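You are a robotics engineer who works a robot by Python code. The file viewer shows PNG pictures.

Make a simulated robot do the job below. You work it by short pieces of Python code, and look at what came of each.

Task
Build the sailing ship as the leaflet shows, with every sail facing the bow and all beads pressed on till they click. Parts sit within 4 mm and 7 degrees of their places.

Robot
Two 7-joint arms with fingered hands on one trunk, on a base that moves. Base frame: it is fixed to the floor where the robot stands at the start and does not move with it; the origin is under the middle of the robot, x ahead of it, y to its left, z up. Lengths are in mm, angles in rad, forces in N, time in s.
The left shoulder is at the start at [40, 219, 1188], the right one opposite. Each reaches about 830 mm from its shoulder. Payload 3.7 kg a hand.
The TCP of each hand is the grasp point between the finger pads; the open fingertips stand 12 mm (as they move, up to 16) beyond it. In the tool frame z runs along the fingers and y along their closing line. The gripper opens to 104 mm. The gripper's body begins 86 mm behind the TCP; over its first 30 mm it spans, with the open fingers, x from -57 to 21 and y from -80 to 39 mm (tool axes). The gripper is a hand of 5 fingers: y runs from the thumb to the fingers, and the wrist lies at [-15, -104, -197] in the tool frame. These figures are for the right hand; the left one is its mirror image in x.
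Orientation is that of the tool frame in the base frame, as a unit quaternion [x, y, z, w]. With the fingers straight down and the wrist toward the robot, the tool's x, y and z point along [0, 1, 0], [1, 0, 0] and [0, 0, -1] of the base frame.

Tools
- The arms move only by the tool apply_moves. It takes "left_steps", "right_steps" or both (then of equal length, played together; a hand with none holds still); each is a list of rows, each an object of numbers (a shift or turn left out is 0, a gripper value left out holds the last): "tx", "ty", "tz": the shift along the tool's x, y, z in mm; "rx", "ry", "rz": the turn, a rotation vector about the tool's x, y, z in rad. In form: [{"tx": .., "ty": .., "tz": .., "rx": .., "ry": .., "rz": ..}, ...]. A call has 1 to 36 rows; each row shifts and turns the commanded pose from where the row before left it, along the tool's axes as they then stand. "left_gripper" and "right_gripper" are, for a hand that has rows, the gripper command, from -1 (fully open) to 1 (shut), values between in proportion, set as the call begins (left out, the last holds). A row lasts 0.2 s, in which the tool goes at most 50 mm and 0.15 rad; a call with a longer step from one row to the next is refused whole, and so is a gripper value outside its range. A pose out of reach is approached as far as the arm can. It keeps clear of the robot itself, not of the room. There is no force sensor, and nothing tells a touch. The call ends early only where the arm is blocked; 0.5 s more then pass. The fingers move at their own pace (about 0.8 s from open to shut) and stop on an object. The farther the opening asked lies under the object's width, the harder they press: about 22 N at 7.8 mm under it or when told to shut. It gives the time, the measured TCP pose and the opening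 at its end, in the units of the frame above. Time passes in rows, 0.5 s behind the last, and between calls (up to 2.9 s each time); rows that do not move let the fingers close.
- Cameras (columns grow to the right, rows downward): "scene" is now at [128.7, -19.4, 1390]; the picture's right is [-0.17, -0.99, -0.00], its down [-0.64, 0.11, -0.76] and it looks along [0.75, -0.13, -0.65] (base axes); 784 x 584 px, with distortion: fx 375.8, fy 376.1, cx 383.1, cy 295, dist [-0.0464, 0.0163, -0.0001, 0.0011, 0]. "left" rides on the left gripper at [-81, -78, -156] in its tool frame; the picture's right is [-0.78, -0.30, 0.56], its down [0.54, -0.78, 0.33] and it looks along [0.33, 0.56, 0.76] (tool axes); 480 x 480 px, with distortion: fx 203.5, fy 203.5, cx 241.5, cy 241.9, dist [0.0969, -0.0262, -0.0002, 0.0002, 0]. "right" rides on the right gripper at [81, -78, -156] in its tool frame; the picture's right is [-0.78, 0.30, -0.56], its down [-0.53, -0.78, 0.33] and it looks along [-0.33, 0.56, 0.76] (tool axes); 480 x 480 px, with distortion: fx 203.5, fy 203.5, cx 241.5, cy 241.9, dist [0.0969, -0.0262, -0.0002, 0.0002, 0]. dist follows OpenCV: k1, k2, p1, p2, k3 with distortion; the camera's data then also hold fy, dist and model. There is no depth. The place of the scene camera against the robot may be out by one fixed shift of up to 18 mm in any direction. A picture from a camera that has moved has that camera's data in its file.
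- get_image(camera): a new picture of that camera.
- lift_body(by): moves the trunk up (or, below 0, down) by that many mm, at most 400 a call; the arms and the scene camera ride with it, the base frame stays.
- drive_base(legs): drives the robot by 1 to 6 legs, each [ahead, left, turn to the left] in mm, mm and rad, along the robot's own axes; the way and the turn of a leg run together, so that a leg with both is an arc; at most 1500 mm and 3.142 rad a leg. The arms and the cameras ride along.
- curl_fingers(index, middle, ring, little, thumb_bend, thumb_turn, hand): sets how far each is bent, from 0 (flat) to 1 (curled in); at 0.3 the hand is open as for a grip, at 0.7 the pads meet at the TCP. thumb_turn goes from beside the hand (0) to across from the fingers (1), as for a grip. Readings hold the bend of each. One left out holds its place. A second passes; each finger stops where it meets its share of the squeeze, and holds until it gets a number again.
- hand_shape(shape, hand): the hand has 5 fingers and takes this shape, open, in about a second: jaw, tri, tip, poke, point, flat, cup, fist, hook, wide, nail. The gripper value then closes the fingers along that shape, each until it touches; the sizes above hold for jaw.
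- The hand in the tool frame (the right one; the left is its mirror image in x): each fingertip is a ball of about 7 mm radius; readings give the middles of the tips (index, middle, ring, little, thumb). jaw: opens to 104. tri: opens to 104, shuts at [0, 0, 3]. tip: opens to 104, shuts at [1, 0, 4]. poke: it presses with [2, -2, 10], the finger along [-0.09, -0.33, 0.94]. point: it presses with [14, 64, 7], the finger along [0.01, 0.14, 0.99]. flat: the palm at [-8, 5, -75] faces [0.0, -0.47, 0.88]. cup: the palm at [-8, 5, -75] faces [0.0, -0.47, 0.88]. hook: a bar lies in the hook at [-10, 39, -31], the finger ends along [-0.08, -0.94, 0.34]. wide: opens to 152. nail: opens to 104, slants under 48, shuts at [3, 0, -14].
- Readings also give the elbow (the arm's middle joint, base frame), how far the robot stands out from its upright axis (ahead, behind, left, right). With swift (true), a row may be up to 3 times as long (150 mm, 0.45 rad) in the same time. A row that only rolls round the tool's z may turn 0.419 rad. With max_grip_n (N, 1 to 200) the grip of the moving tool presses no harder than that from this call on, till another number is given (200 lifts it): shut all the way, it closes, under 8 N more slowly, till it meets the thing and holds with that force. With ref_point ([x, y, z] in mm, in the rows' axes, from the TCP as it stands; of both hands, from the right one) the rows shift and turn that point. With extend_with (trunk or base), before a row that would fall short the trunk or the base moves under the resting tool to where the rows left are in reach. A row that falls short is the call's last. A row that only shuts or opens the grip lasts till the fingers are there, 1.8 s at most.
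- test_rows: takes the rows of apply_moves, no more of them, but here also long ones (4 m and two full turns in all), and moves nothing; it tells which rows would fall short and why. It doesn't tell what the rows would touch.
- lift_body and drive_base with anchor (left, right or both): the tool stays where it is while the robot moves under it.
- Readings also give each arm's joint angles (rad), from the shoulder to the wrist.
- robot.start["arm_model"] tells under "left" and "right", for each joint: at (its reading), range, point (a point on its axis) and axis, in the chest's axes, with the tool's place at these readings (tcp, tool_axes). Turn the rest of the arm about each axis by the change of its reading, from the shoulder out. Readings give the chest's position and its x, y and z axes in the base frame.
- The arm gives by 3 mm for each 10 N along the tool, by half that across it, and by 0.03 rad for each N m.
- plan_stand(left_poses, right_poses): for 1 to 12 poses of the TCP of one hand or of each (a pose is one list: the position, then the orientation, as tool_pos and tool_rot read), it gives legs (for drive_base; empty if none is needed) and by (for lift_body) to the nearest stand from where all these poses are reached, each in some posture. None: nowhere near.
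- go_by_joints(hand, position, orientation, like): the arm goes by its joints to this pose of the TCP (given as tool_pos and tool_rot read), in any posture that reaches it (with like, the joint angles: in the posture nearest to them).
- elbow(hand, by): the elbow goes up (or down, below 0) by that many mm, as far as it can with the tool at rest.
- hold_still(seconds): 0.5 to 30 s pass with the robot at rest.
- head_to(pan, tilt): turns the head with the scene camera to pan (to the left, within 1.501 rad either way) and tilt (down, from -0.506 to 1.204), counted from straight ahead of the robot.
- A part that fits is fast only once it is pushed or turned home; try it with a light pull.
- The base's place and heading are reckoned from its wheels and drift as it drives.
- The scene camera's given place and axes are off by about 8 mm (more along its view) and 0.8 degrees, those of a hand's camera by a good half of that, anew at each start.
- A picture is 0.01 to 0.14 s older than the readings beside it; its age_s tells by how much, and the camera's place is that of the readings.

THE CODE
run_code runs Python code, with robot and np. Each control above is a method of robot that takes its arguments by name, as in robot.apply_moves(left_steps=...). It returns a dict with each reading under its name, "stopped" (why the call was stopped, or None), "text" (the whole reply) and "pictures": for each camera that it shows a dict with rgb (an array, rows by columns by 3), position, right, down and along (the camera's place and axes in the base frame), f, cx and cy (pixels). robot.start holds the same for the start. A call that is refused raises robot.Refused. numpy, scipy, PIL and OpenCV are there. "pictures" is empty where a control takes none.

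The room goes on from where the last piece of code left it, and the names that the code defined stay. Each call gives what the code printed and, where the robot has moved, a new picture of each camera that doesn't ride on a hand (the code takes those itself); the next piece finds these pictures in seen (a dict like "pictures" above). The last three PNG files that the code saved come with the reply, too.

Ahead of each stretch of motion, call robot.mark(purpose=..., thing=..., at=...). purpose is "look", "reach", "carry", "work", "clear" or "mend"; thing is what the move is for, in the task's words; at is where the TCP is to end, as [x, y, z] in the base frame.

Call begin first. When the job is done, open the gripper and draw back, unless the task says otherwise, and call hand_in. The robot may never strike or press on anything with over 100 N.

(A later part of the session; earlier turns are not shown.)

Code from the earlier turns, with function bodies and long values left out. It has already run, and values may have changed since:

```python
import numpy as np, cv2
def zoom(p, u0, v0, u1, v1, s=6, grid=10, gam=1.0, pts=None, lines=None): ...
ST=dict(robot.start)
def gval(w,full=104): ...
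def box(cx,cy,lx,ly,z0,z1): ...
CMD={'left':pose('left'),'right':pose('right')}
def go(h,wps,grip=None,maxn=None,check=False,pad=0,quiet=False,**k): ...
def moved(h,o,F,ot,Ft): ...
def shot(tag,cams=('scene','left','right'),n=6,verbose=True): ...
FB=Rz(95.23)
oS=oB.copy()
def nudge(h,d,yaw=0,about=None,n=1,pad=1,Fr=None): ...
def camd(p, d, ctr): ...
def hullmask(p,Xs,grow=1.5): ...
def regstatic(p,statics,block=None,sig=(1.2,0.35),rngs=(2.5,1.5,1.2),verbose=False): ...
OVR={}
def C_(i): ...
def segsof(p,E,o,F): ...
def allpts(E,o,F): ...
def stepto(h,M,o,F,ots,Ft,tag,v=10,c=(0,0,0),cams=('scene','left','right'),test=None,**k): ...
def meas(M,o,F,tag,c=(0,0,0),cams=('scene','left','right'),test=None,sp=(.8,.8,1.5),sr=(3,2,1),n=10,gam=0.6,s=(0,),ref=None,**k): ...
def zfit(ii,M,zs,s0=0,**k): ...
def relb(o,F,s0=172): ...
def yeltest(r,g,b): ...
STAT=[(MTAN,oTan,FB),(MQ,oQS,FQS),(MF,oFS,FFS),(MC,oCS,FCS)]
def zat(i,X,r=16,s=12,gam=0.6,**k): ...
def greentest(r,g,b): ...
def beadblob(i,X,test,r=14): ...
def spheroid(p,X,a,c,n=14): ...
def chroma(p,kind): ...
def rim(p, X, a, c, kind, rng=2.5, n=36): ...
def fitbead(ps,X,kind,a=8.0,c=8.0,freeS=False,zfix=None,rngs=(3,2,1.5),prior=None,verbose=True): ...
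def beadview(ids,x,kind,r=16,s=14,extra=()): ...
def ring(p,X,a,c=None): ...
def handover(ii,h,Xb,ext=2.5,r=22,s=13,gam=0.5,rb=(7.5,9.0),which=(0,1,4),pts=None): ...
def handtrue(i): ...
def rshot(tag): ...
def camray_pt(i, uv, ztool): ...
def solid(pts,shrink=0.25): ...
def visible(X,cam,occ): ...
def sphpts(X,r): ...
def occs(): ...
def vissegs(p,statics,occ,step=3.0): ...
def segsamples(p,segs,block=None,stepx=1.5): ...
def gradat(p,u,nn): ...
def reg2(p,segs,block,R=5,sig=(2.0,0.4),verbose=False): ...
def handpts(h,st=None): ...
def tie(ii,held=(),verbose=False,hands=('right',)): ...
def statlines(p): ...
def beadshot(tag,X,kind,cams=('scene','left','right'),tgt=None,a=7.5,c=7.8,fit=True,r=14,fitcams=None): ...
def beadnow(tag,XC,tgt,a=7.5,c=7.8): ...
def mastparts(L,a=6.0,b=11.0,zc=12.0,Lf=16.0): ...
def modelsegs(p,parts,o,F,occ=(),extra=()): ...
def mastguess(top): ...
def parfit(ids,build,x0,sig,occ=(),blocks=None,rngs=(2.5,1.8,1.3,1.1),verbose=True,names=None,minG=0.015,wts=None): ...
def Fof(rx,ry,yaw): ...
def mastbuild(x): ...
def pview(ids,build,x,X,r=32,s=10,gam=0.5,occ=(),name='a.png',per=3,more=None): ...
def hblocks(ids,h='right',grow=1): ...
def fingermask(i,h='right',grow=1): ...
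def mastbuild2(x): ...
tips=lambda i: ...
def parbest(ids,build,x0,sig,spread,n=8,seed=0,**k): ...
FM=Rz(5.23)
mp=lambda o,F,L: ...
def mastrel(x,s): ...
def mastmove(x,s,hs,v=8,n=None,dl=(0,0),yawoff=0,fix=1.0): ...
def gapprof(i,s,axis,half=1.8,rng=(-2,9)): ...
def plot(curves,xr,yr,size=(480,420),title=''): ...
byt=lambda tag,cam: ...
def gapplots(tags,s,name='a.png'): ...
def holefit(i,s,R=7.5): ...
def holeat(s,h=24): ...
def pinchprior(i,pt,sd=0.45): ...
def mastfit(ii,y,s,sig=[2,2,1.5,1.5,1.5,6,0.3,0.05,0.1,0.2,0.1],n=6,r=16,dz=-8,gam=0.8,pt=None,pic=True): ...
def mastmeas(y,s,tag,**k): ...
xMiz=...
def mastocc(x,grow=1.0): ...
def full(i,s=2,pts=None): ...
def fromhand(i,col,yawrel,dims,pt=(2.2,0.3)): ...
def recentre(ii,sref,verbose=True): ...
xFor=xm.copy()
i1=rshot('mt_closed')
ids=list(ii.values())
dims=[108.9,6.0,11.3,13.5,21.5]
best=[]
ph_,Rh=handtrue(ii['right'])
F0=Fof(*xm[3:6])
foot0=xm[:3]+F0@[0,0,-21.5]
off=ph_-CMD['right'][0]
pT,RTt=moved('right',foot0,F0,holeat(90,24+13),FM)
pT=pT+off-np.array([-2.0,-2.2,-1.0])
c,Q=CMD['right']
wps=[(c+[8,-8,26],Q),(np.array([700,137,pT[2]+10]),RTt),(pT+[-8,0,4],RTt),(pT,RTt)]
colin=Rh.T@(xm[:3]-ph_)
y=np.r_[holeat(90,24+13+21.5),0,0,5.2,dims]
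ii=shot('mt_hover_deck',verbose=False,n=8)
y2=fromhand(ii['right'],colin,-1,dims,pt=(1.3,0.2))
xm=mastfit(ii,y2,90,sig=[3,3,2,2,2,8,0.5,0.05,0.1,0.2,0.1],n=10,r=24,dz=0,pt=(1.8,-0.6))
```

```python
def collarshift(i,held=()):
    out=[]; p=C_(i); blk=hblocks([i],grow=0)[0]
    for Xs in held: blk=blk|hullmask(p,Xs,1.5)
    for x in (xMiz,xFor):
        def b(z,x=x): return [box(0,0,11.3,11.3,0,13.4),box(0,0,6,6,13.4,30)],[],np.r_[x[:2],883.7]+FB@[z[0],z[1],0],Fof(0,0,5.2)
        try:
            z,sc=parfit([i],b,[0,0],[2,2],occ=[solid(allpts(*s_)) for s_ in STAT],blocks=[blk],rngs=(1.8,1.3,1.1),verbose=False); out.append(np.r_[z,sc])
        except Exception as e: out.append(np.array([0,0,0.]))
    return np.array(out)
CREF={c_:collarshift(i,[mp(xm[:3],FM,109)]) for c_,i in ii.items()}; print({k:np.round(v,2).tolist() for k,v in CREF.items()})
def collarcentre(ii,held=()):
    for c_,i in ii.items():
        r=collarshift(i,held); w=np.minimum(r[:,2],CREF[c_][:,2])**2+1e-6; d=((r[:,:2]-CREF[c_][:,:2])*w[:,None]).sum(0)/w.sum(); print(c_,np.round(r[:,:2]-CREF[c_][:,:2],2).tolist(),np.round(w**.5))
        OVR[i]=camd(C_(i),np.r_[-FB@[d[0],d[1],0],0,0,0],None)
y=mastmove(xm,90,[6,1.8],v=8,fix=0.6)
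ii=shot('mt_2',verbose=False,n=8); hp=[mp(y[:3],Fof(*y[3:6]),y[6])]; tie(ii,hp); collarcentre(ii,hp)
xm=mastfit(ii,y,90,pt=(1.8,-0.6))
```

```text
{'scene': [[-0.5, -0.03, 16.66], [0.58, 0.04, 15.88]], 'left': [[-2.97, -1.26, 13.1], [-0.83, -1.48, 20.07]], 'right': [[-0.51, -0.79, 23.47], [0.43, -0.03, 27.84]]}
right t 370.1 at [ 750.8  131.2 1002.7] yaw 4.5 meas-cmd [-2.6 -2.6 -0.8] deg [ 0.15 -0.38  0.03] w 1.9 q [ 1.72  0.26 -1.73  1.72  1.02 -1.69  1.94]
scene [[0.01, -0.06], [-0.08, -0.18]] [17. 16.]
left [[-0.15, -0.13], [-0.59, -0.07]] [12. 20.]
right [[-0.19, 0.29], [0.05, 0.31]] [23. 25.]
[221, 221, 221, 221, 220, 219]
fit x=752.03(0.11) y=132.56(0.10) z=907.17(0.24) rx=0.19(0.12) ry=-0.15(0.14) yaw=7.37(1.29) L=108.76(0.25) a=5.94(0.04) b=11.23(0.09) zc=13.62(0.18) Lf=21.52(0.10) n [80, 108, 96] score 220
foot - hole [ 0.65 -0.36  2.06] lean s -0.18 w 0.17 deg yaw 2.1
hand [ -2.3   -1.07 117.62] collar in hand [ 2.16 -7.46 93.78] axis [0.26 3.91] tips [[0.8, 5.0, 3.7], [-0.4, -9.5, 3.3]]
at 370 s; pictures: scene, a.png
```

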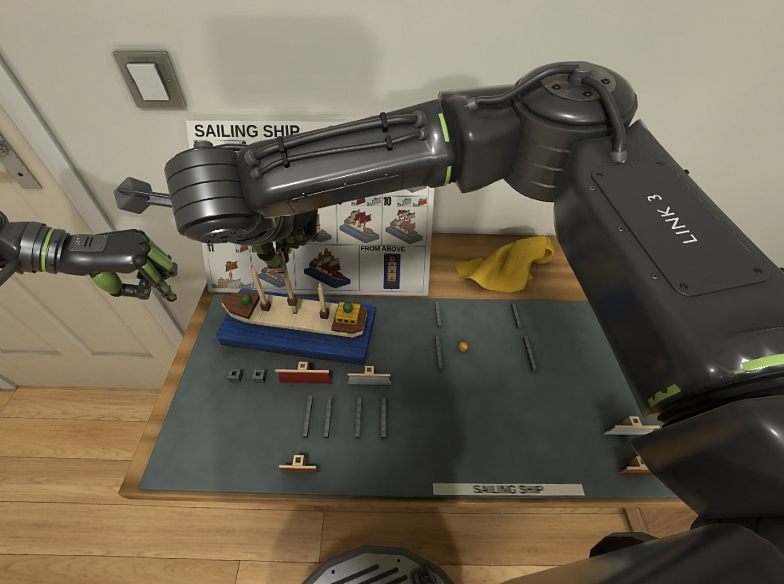

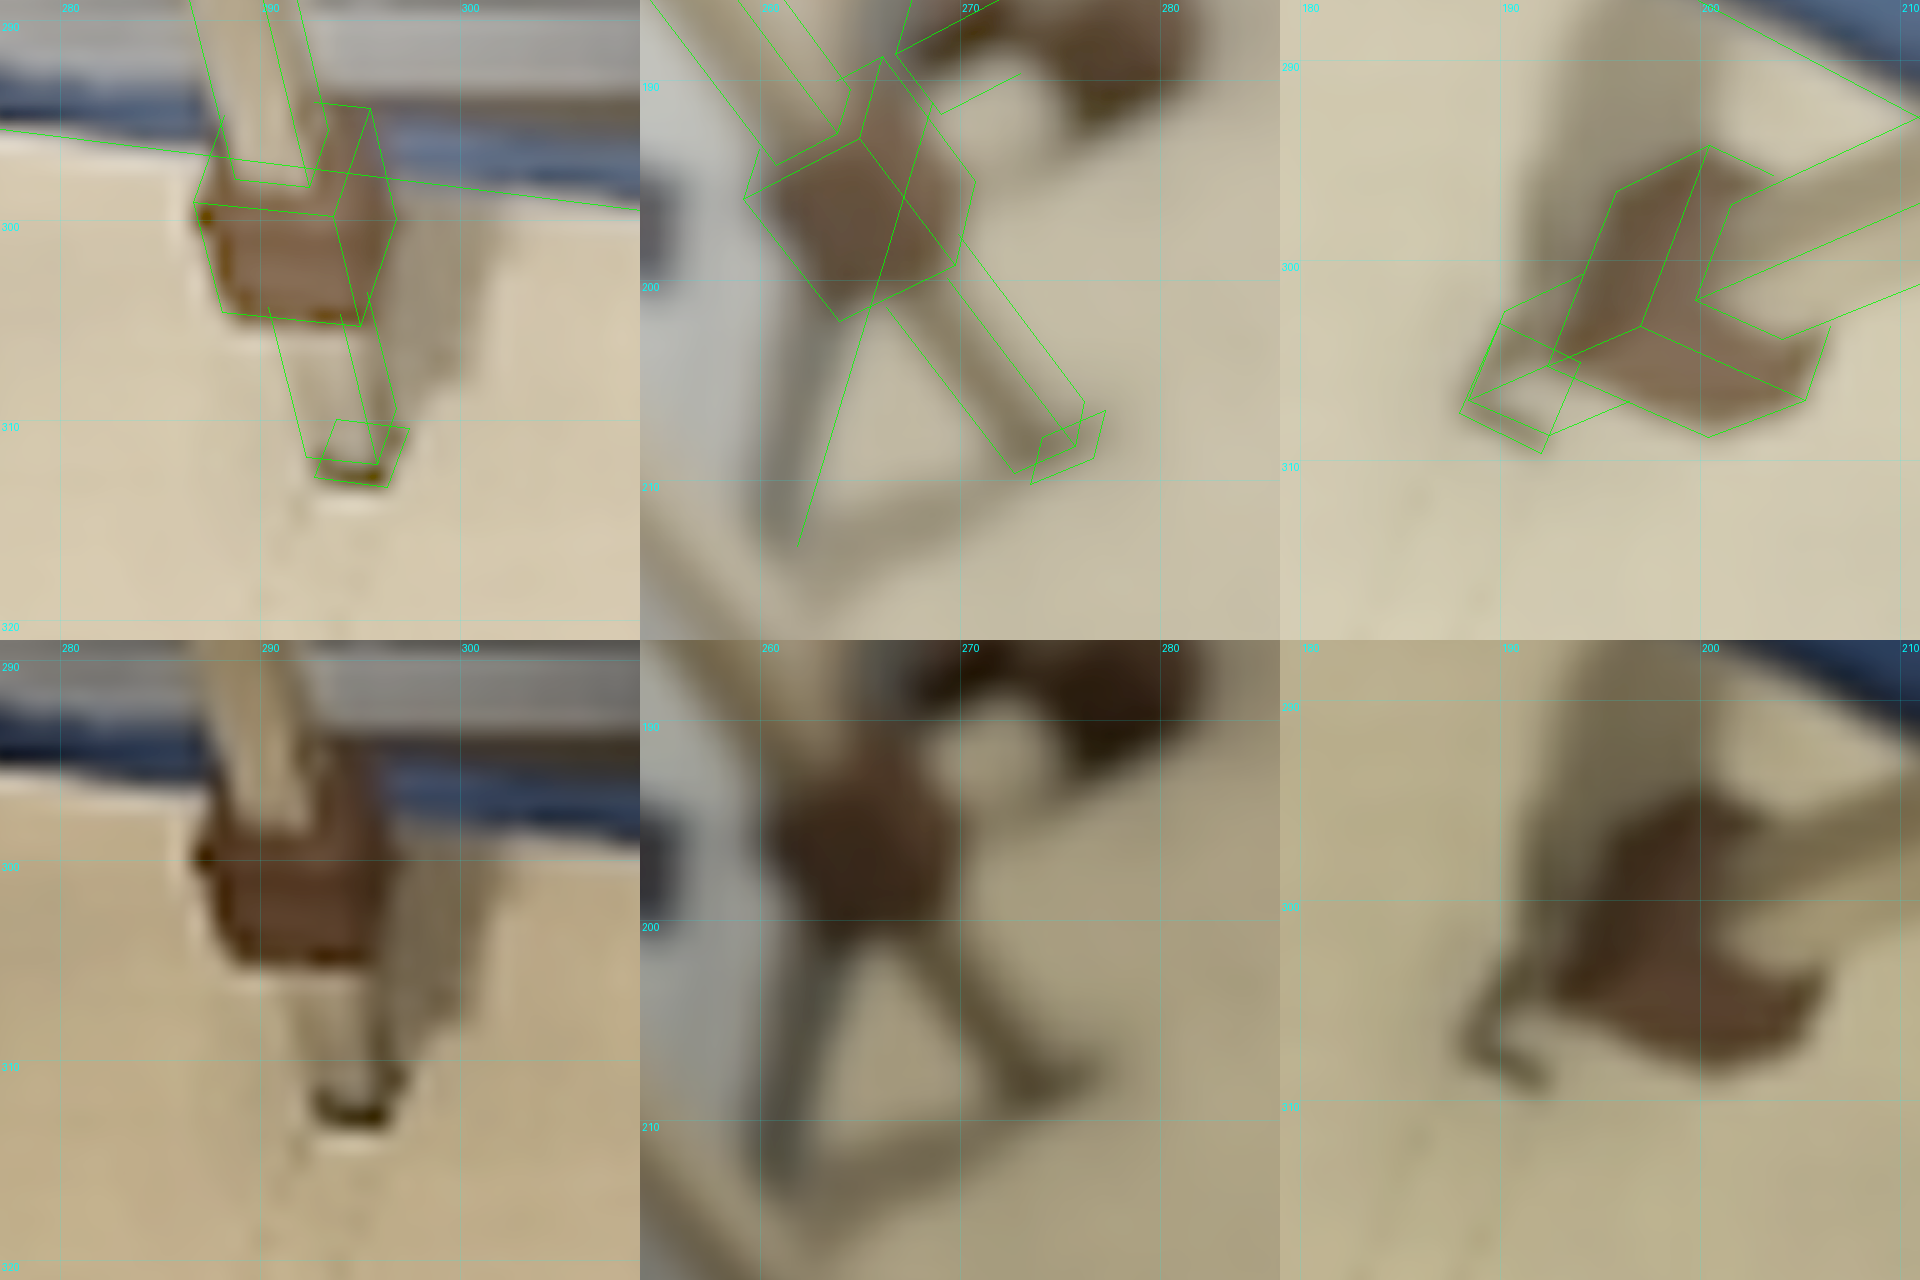

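```python
foot=xm[:3]+Fof(*xm[3:6])@[0,0,-21.5]
nudge('right',[-0.55,0.3,-1.3],yaw=-1.3,about=foot,n=1)
y=xm.copy(); y[:3]+=FB@[-0.55,0.3,-1.3]; y[5]-=1.3
ii=shot('mt_3',verbose=False,n=8); hp=[mp(y[:3],Fof(*y[3:6]),y[6])]; tie(ii,hp); collarcentre(ii,hp)
xm=mastfit(ii,y,90,pt=(1.8,-0.6))
```

```text
right t 370.8 at [ 750.   131.5 1000.7] yaw 3.2 meas-cmd [-3.2 -1.7 -1.5] deg [ 0.19 -0.37  0.03] w 1.9 q [ 1.71  0.25 -1.73  1.71  1.02 -1.71  1.96]
scene [[0.08, 0.0], [0.04, -0.19]] [17. 16.]
left [[-0.34, -0.44], [-0.6, -0.11]] [13. 20.]
right [[-0.29, 0.26], [-0.02, 0.3]] [23. 23.]
[233, 233, 233, 233, 232, 232]
fit x=751.36(0.11) y=132.05(0.10) z=905.25(0.24) rx=0.02(0.13) ry=0.03(0.15) yaw=7.01(1.29) L=108.94(0.25) a=5.93(0.04) b=11.29(0.09) zc=13.61(0.18) Lf=21.53(0.10) n [84, 121, 98] score 234
foot - hole [0.15 0.43 0.12] lean s -0.02 w -0.03 deg yaw 1.8
hand [ -2.41  -0.35 116.  ] collar in hand [ 1.99 -7.5  94.07] axis [0.31 4.08] tips [[0.8, 5.0, 3.7], [-0.4, -9.5, 3.3]]
at 371 s; pictures: scene, a.png
```

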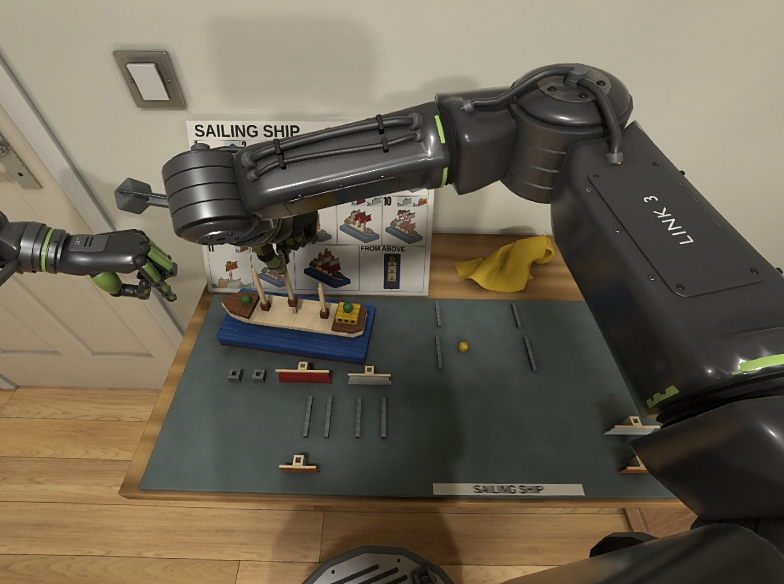

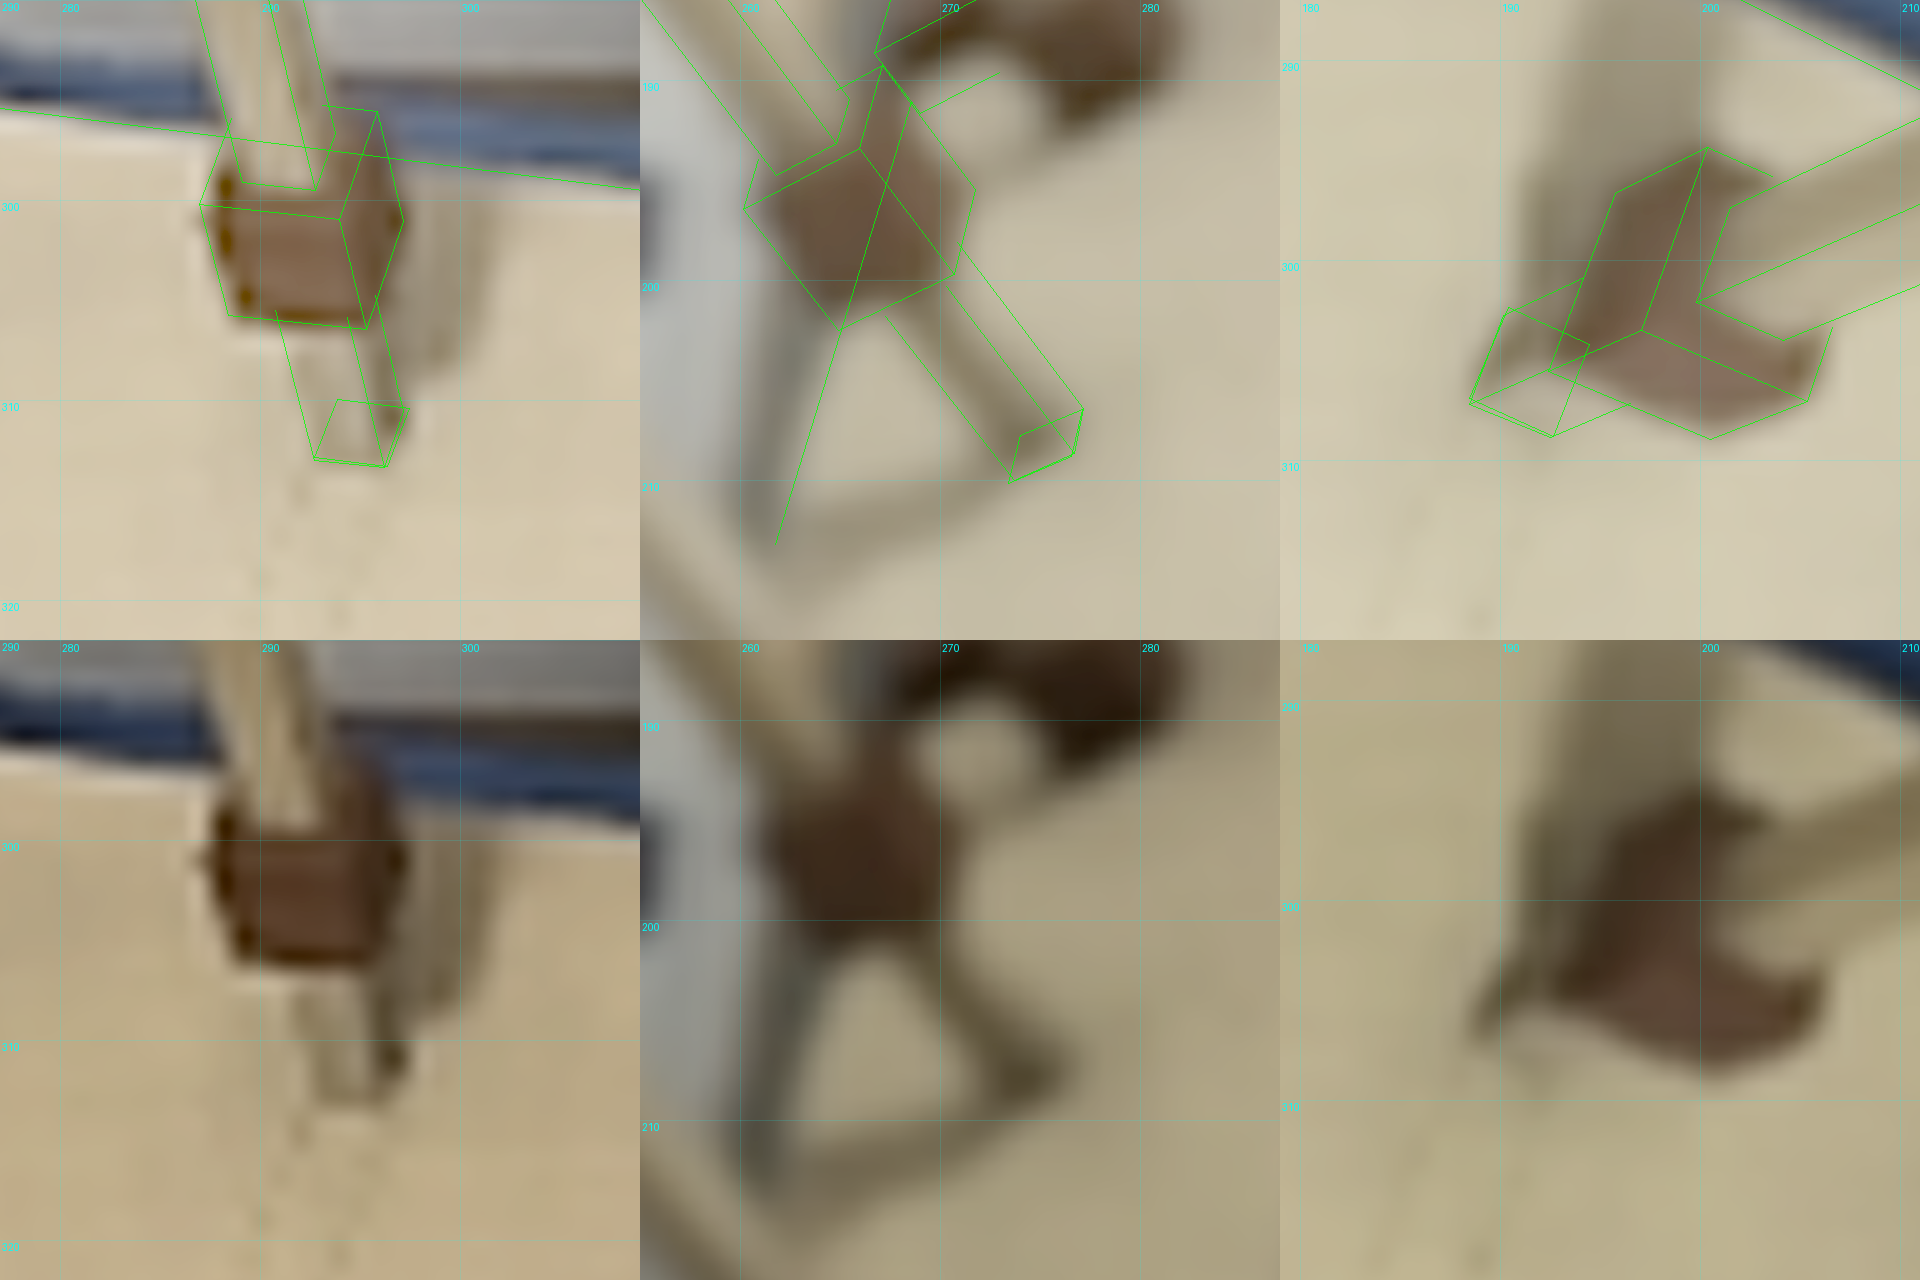

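```python
c,Q=CMD['right']
go('right',[(c+FB@[-0.1,-0.45,0],Q),(c+FB@[-0.1,-0.45,-3.5],Q)],n=3,blend=1,pad=1)
y=xm.copy(); y[:3]+=FB@[-0.1,-0.45,-3.0]
ii=shot('mt_in',verbose=False,n=8); hp=[mp(y[:3],Fof(*y[3:6]),y[6])]; tie(ii,hp); collarcentre(ii,hp)
xm=mastfit(ii,y,90,sig=[2,2,2.5,1.5,1.5,6,0.3,0.05,0.1,0.2,0.1],pt=(1.8,-0.6))
```

```text
right t 371.8 at [749.1 131.8 998.9] yaw 3.2 meas-cmd [-4.6 -1.3  0.2] deg [ 0.19 -0.37  0.03] w 1.9 q [ 1.71  0.25 -1.73  1.71  1.02 -1.71  1.96]
scene [[0.0, 0.01], [-0.15, -0.08]] [17. 16.]
left [[-0.34, -0.02], [-0.46, -0.06]] [13. 20.]
right [[-0.12, 0.39], [0.01, 0.45]] [21. 24.]
[225, 224, 224, 224, 223, 221]
fit x=751.45(0.11) y=132.01(0.10) z=904.04(0.26) rx=0.16(0.14) ry=-0.47(0.15) yaw=8.33(1.39) L=108.71(0.30) a=5.91(0.04) b=11.28(0.09) zc=13.70(0.18) Lf=21.52(0.10) n [87, 110, 92] score 221
foot - hole [ 0.13  0.15 -1.08] lean s -0.12 w 0.48 deg yaw 3.1
hand [ -3.16   0.26 113.34] collar in hand [ 2.67 -6.87 92.66] axis [0.23 3.67] tips [[2.3, 4.6, 2.7], [0.2, -6.7, 1.9]]
at 372 s; pictures: scene, a.png
```

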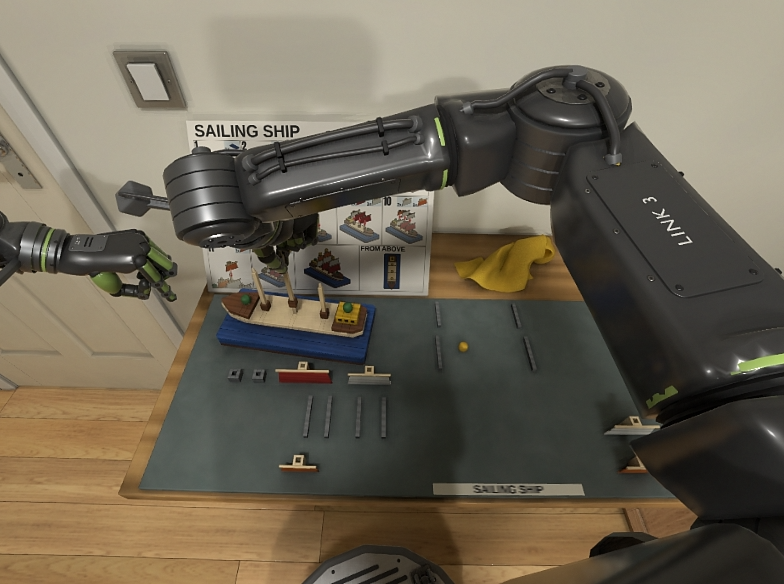

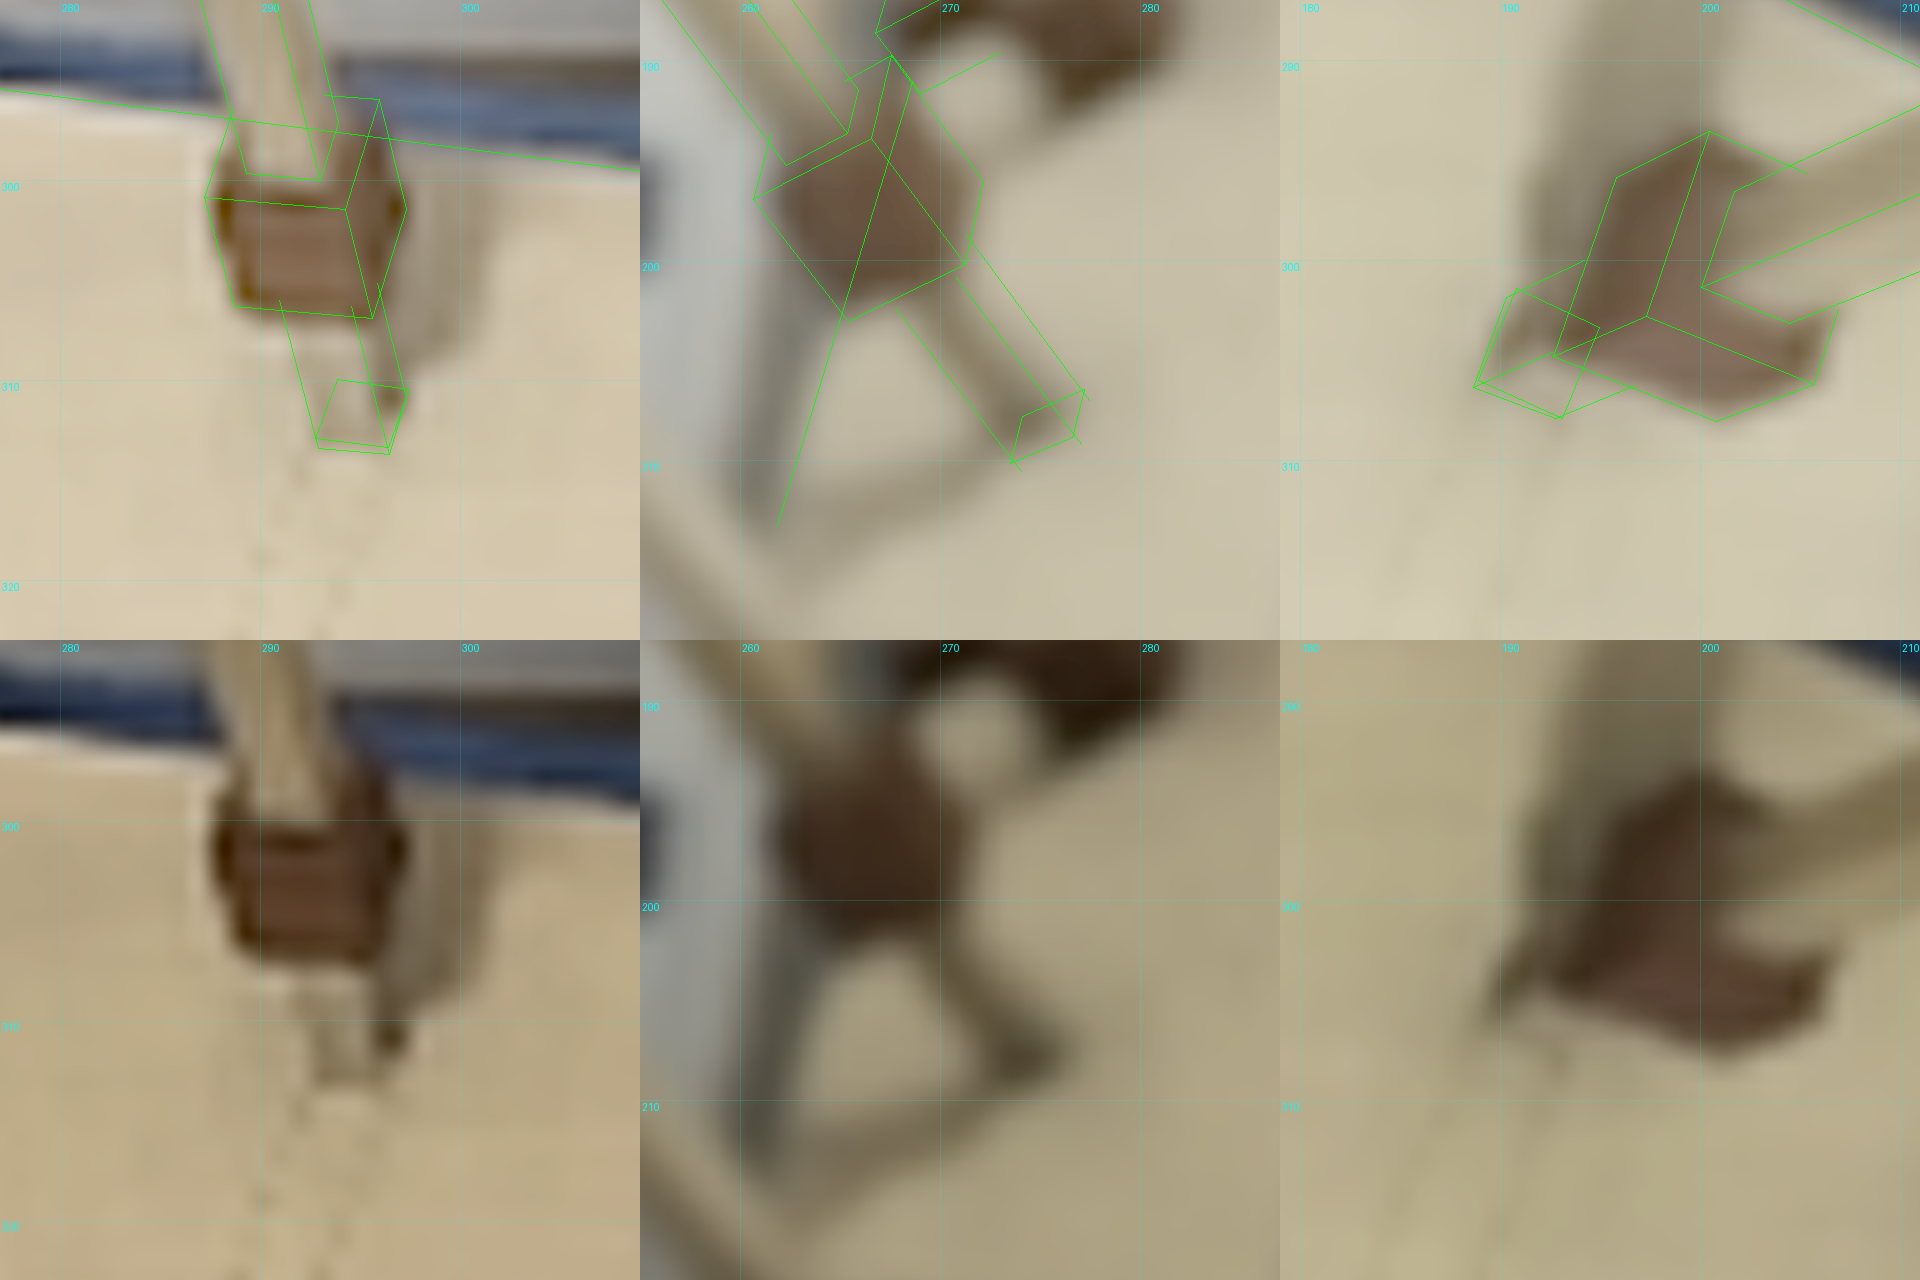

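```python
foot=xm[:3]+Fof(*xm[3:6])@[0,0,-21.5]
nudge('right',[0,-0.6,3.2],yaw=-2.5,about=foot,n=2)
y=xm.copy(); y[:3]+=FB@[0,-0.4,1.2]; y[5]-=2.5; y[3:5]=0
ii=shot('mt_4',verbose=False,n=8); hp=[mp(y[:3],Fof(*y[3:6]),y[6])]; tie(ii,hp); collarcentre(ii,hp)
xm=mastfit(ii,y,90,pt=(2.2,-0.2))
```

```text
right t 372.5 at [ 749.9  131.3 1001.3] yaw 1.0 meas-cmd [-4.4 -1.8 -0.6] deg [-0.07 -0.37  0.33] w 1.7 q [ 1.71  0.23 -1.72  1.69  1.03 -1.74  1.98]
scene [[0.09, -0.01], [-0.1, -0.16]] [17. 16.]
left [[-0.78, -0.72], [-0.96, -0.34]] [13. 20.]
right [[-0.31, 0.3], [-0.03, 0.3]] [23. 21.]
[221, 220, 219, 219, 218, 218]
fit x=751.08(0.10) y=131.99(0.10) z=905.90(0.24) rx=-0.15(0.13) ry=-0.05(0.14) yaw=7.97(1.43) L=108.83(0.25) a=5.90(0.04) b=11.28(0.09) zc=13.70(0.18) Lf=21.56(0.10) n [82, 111, 94] score 219
foot - hole [0.04 0.69 0.74] lean s 0.16 w 0.03 deg yaw 2.7
hand [-2.3300e+00  2.0000e-02  1.1629e+02] collar in hand [ 2.04 -7.45 93.7 ] axis [0.36 3.99] tips [[2.5, 3.6, 3.2], [0.2, -6.7, 1.9]]
at 373 s; pictures: scene, a.png
```

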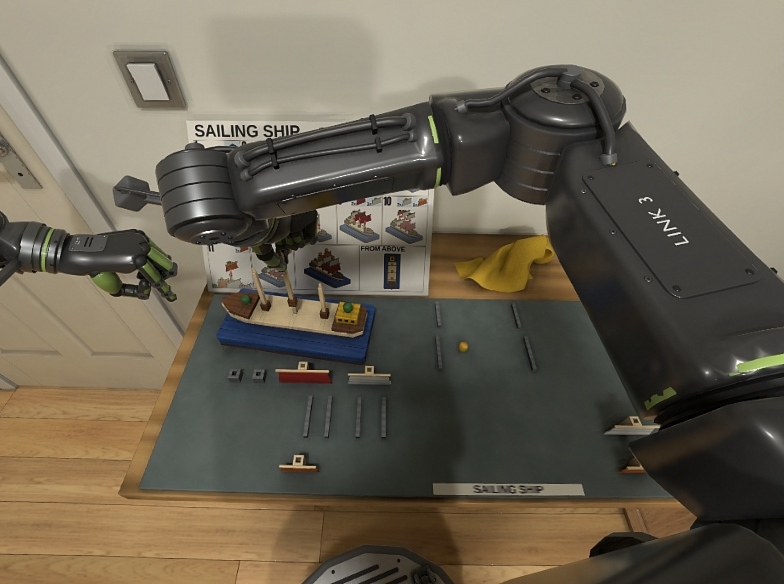

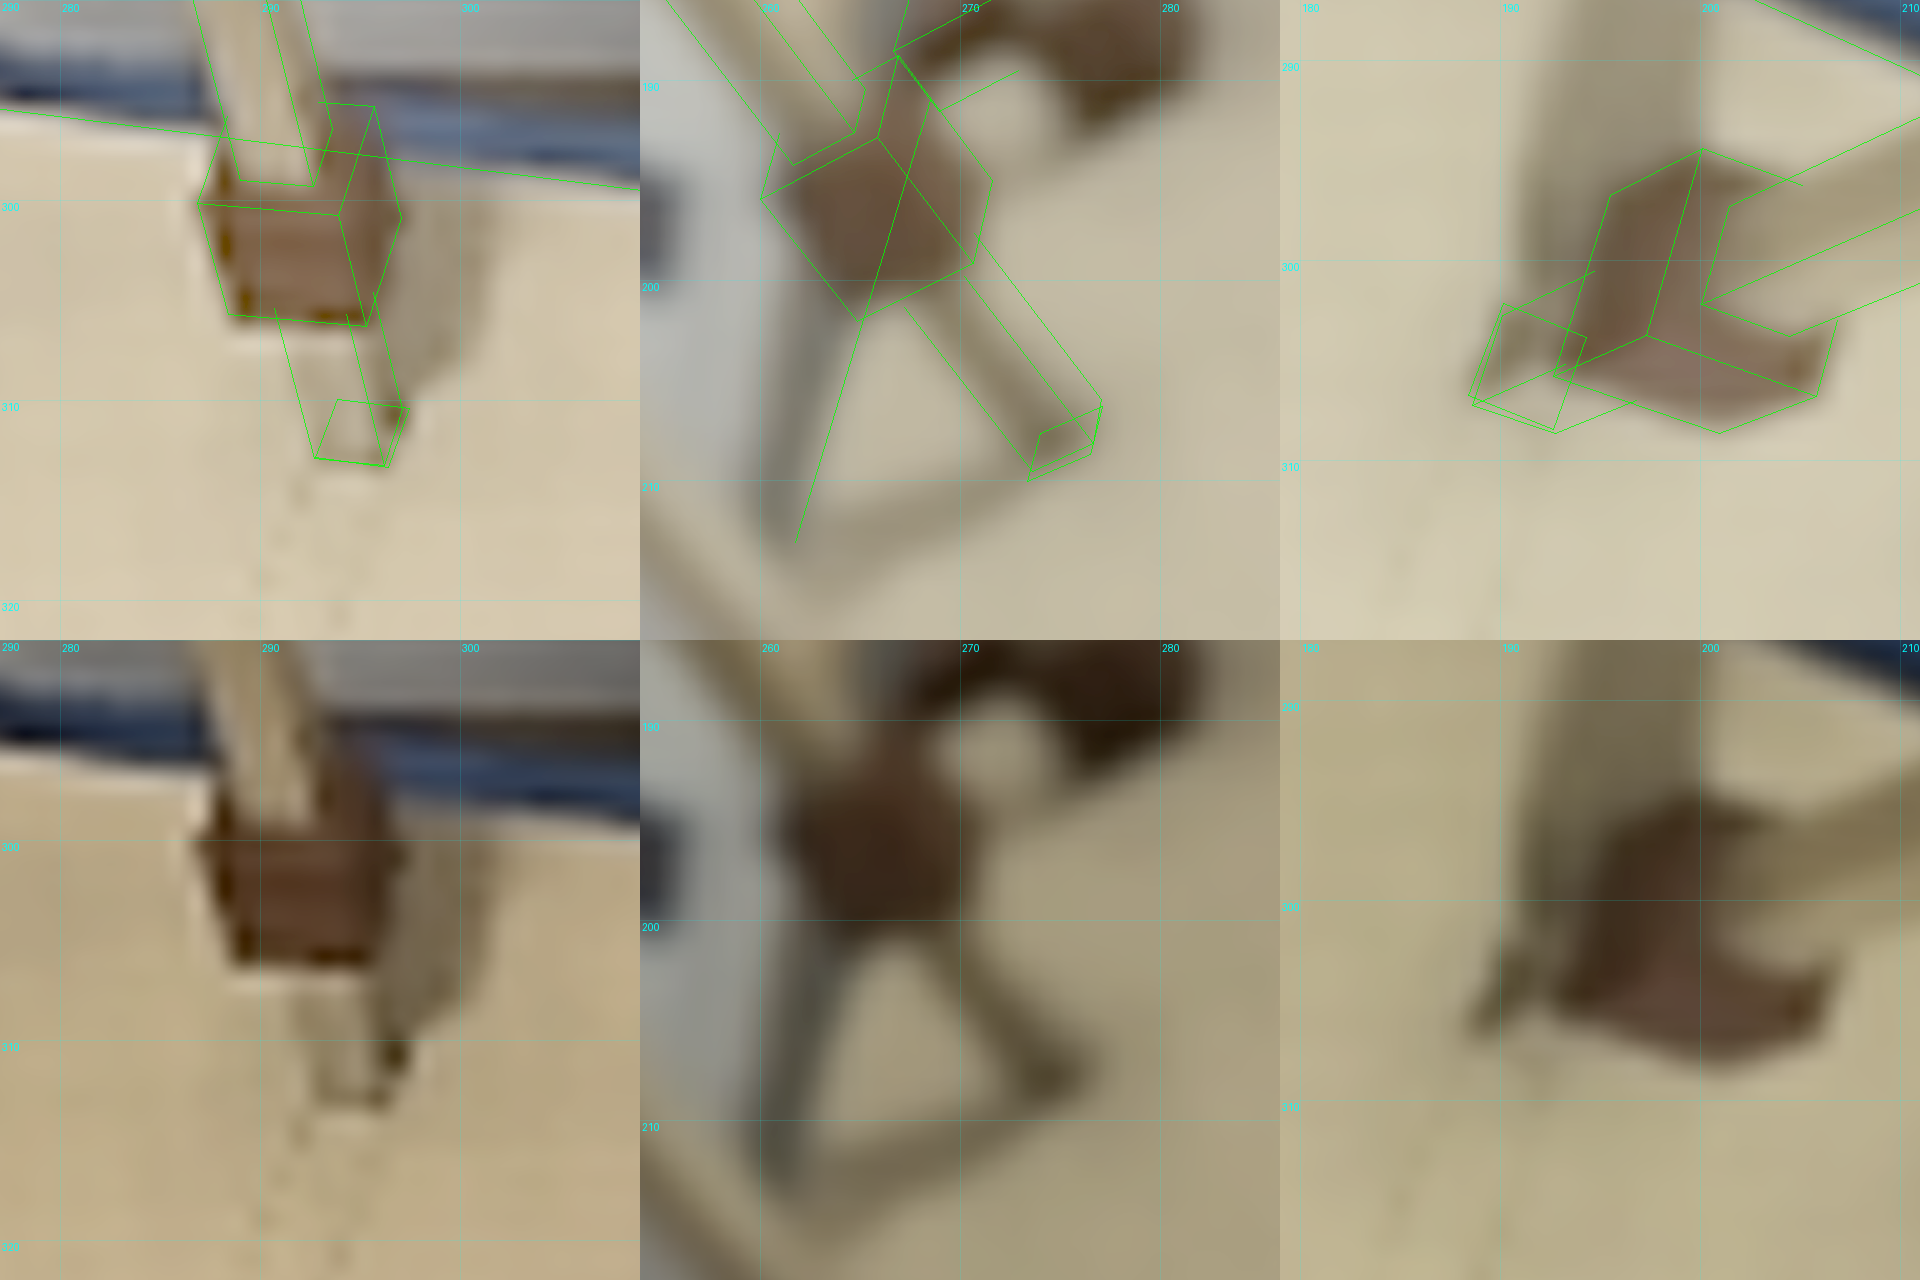

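```python
foot=xm[:3]+Fof(*xm[3:6])@[0,0,-21.5]
nudge('right',[0,-0.95,-0.6],yaw=-2.5,about=foot,n=1)
y=xm.copy(); y[:3]+=FB@[0,-0.95,-0.6]; y[5]-=2.5
ii=shot('mt_5',verbose=False,n=8); hp=[mp(y[:3],Fof(*y[3:6]),y[6])]; tie(ii,hp); collarcentre(ii,hp)
xm=mastfit(ii,y,90,pt=(2.2,-0.2))
```

```text
right t 373.1 at [ 749.8  132.4 1001.6] yaw -1.6 meas-cmd [-5.5 -0.6  0.3] deg [ 0.01 -0.2   0.24] w 1.7 q [ 1.72  0.22 -1.74  1.66  1.06 -1.74  2.02]
scene [[0.23, -0.31], [0.15, -0.34]] [17. 16.]
left [[-0.42, -0.24], [-0.56, -0.13]] [13. 20.]
right [[-0.6, 0.1], [-0.16, 0.28]] [22. 22.]
[225, 225, 225, 224, 224, 223]
fit x=751.38(0.11) y=131.75(0.12) z=905.75(0.26) rx=-0.36(0.13) ry=0.63(0.14) yaw=6.92(1.39) L=108.90(0.28) a=5.89(0.04) b=11.33(0.09) zc=13.76(0.18) Lf=21.58(0.10) n [92, 104, 93] score 220
foot - hole [-0.28  0.67  0.57] lean s 0.31 w -0.67 deg yaw 1.7
hand [ -2.21  -1.15 116.35] collar in hand [ 1.72 -8.35 93.85] axis [0.47 4.63] tips [[2.5, 3.6, 3.2], [0.2, -6.7, 1.9]]
at 373 s; pictures: scene, a.png
```

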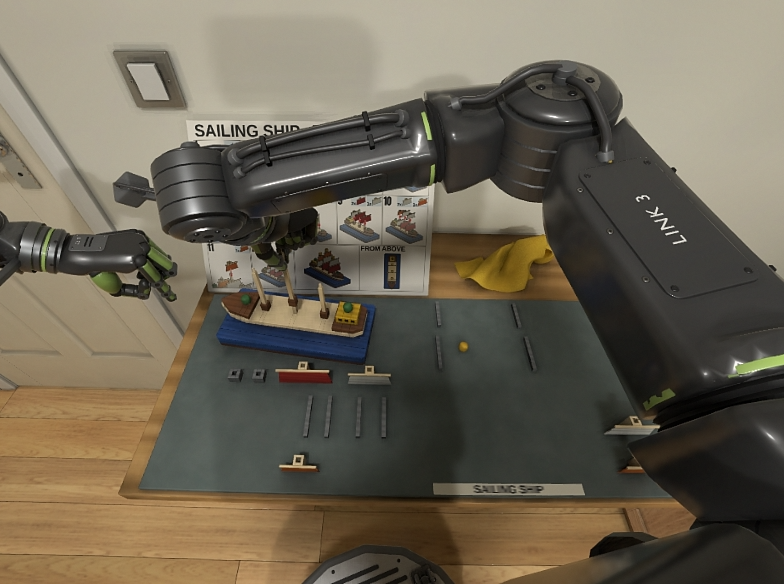

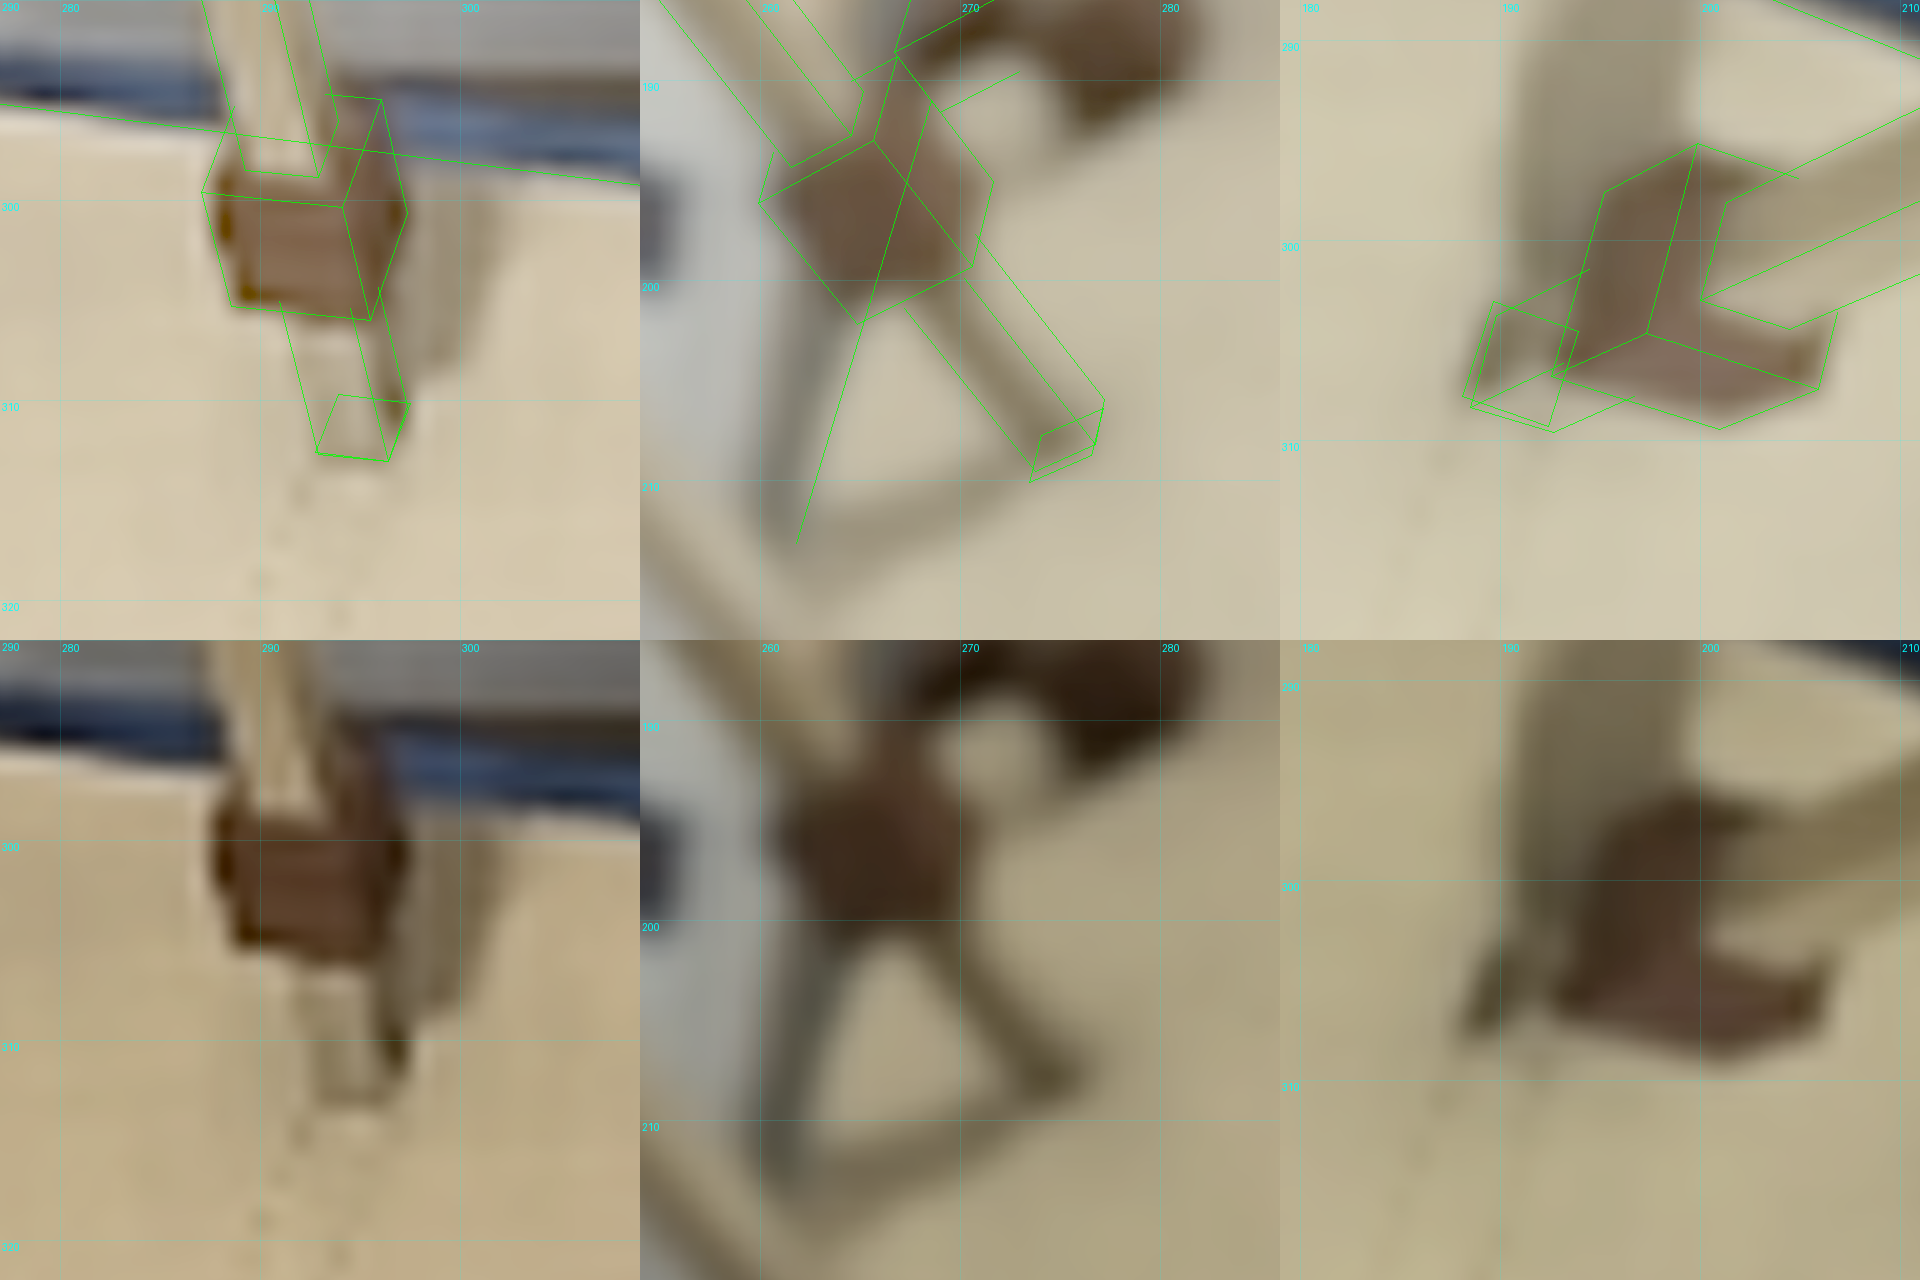

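```python
nudge('right',[0.1,0,1.2],n=1)
y=xm.copy(); y[:3]+=FB@[0.1,-0.6,1.0]; y[3:5]*=0.3
ii=shot('mt_6',verbose=False,n=8); hp=[mp(y[:3],Fof(*y[3:6]),y[6])]; tie(ii,hp); collarcentre(ii,hp)
xm=mastfit(ii,y,90,pt=(2.2,-0.2))
```

```text
right t 373.9 at [ 751.5  131.9 1003.2] yaw -1.4 meas-cmd [-3.8 -1.2  0.7] deg [-0.16 -0.36  0.4 ] w 1.1 q [ 1.72  0.22 -1.74  1.66  1.06 -1.74  2.01]
scene [[0.15, -0.28], [0.03, -0.1]] [17. 16.]
left [[-0.12, -0.36], [-0.37, -0.0]] [11. 20.]
right [[-0.43, 0.12], [0.05, 0.35]] [23. 23.]
[237, 237, 236, 235, 235, 235]
fit x=751.60(0.12) y=131.73(0.11) z=907.14(0.24) rx=-0.29(0.14) ry=0.93(0.15) yaw=6.78(1.35) L=108.95(0.28) a=5.88(0.04) b=11.35(0.09) zc=13.80(0.18) Lf=21.60(0.10) n [88, 110, 96] score 233
foot - hole [-0.29  0.57  1.95] lean s 0.20 w -0.95 deg yaw 1.6
hand [ -2.66  -1.93 117.22] collar in hand [ 1.99 -8.9  93.28] axis [0.43 4.91] tips [[2.5, 3.6, 3.2], [0.2, -6.7, 1.9]]
at 374 s; pictures: scene, a.png
```

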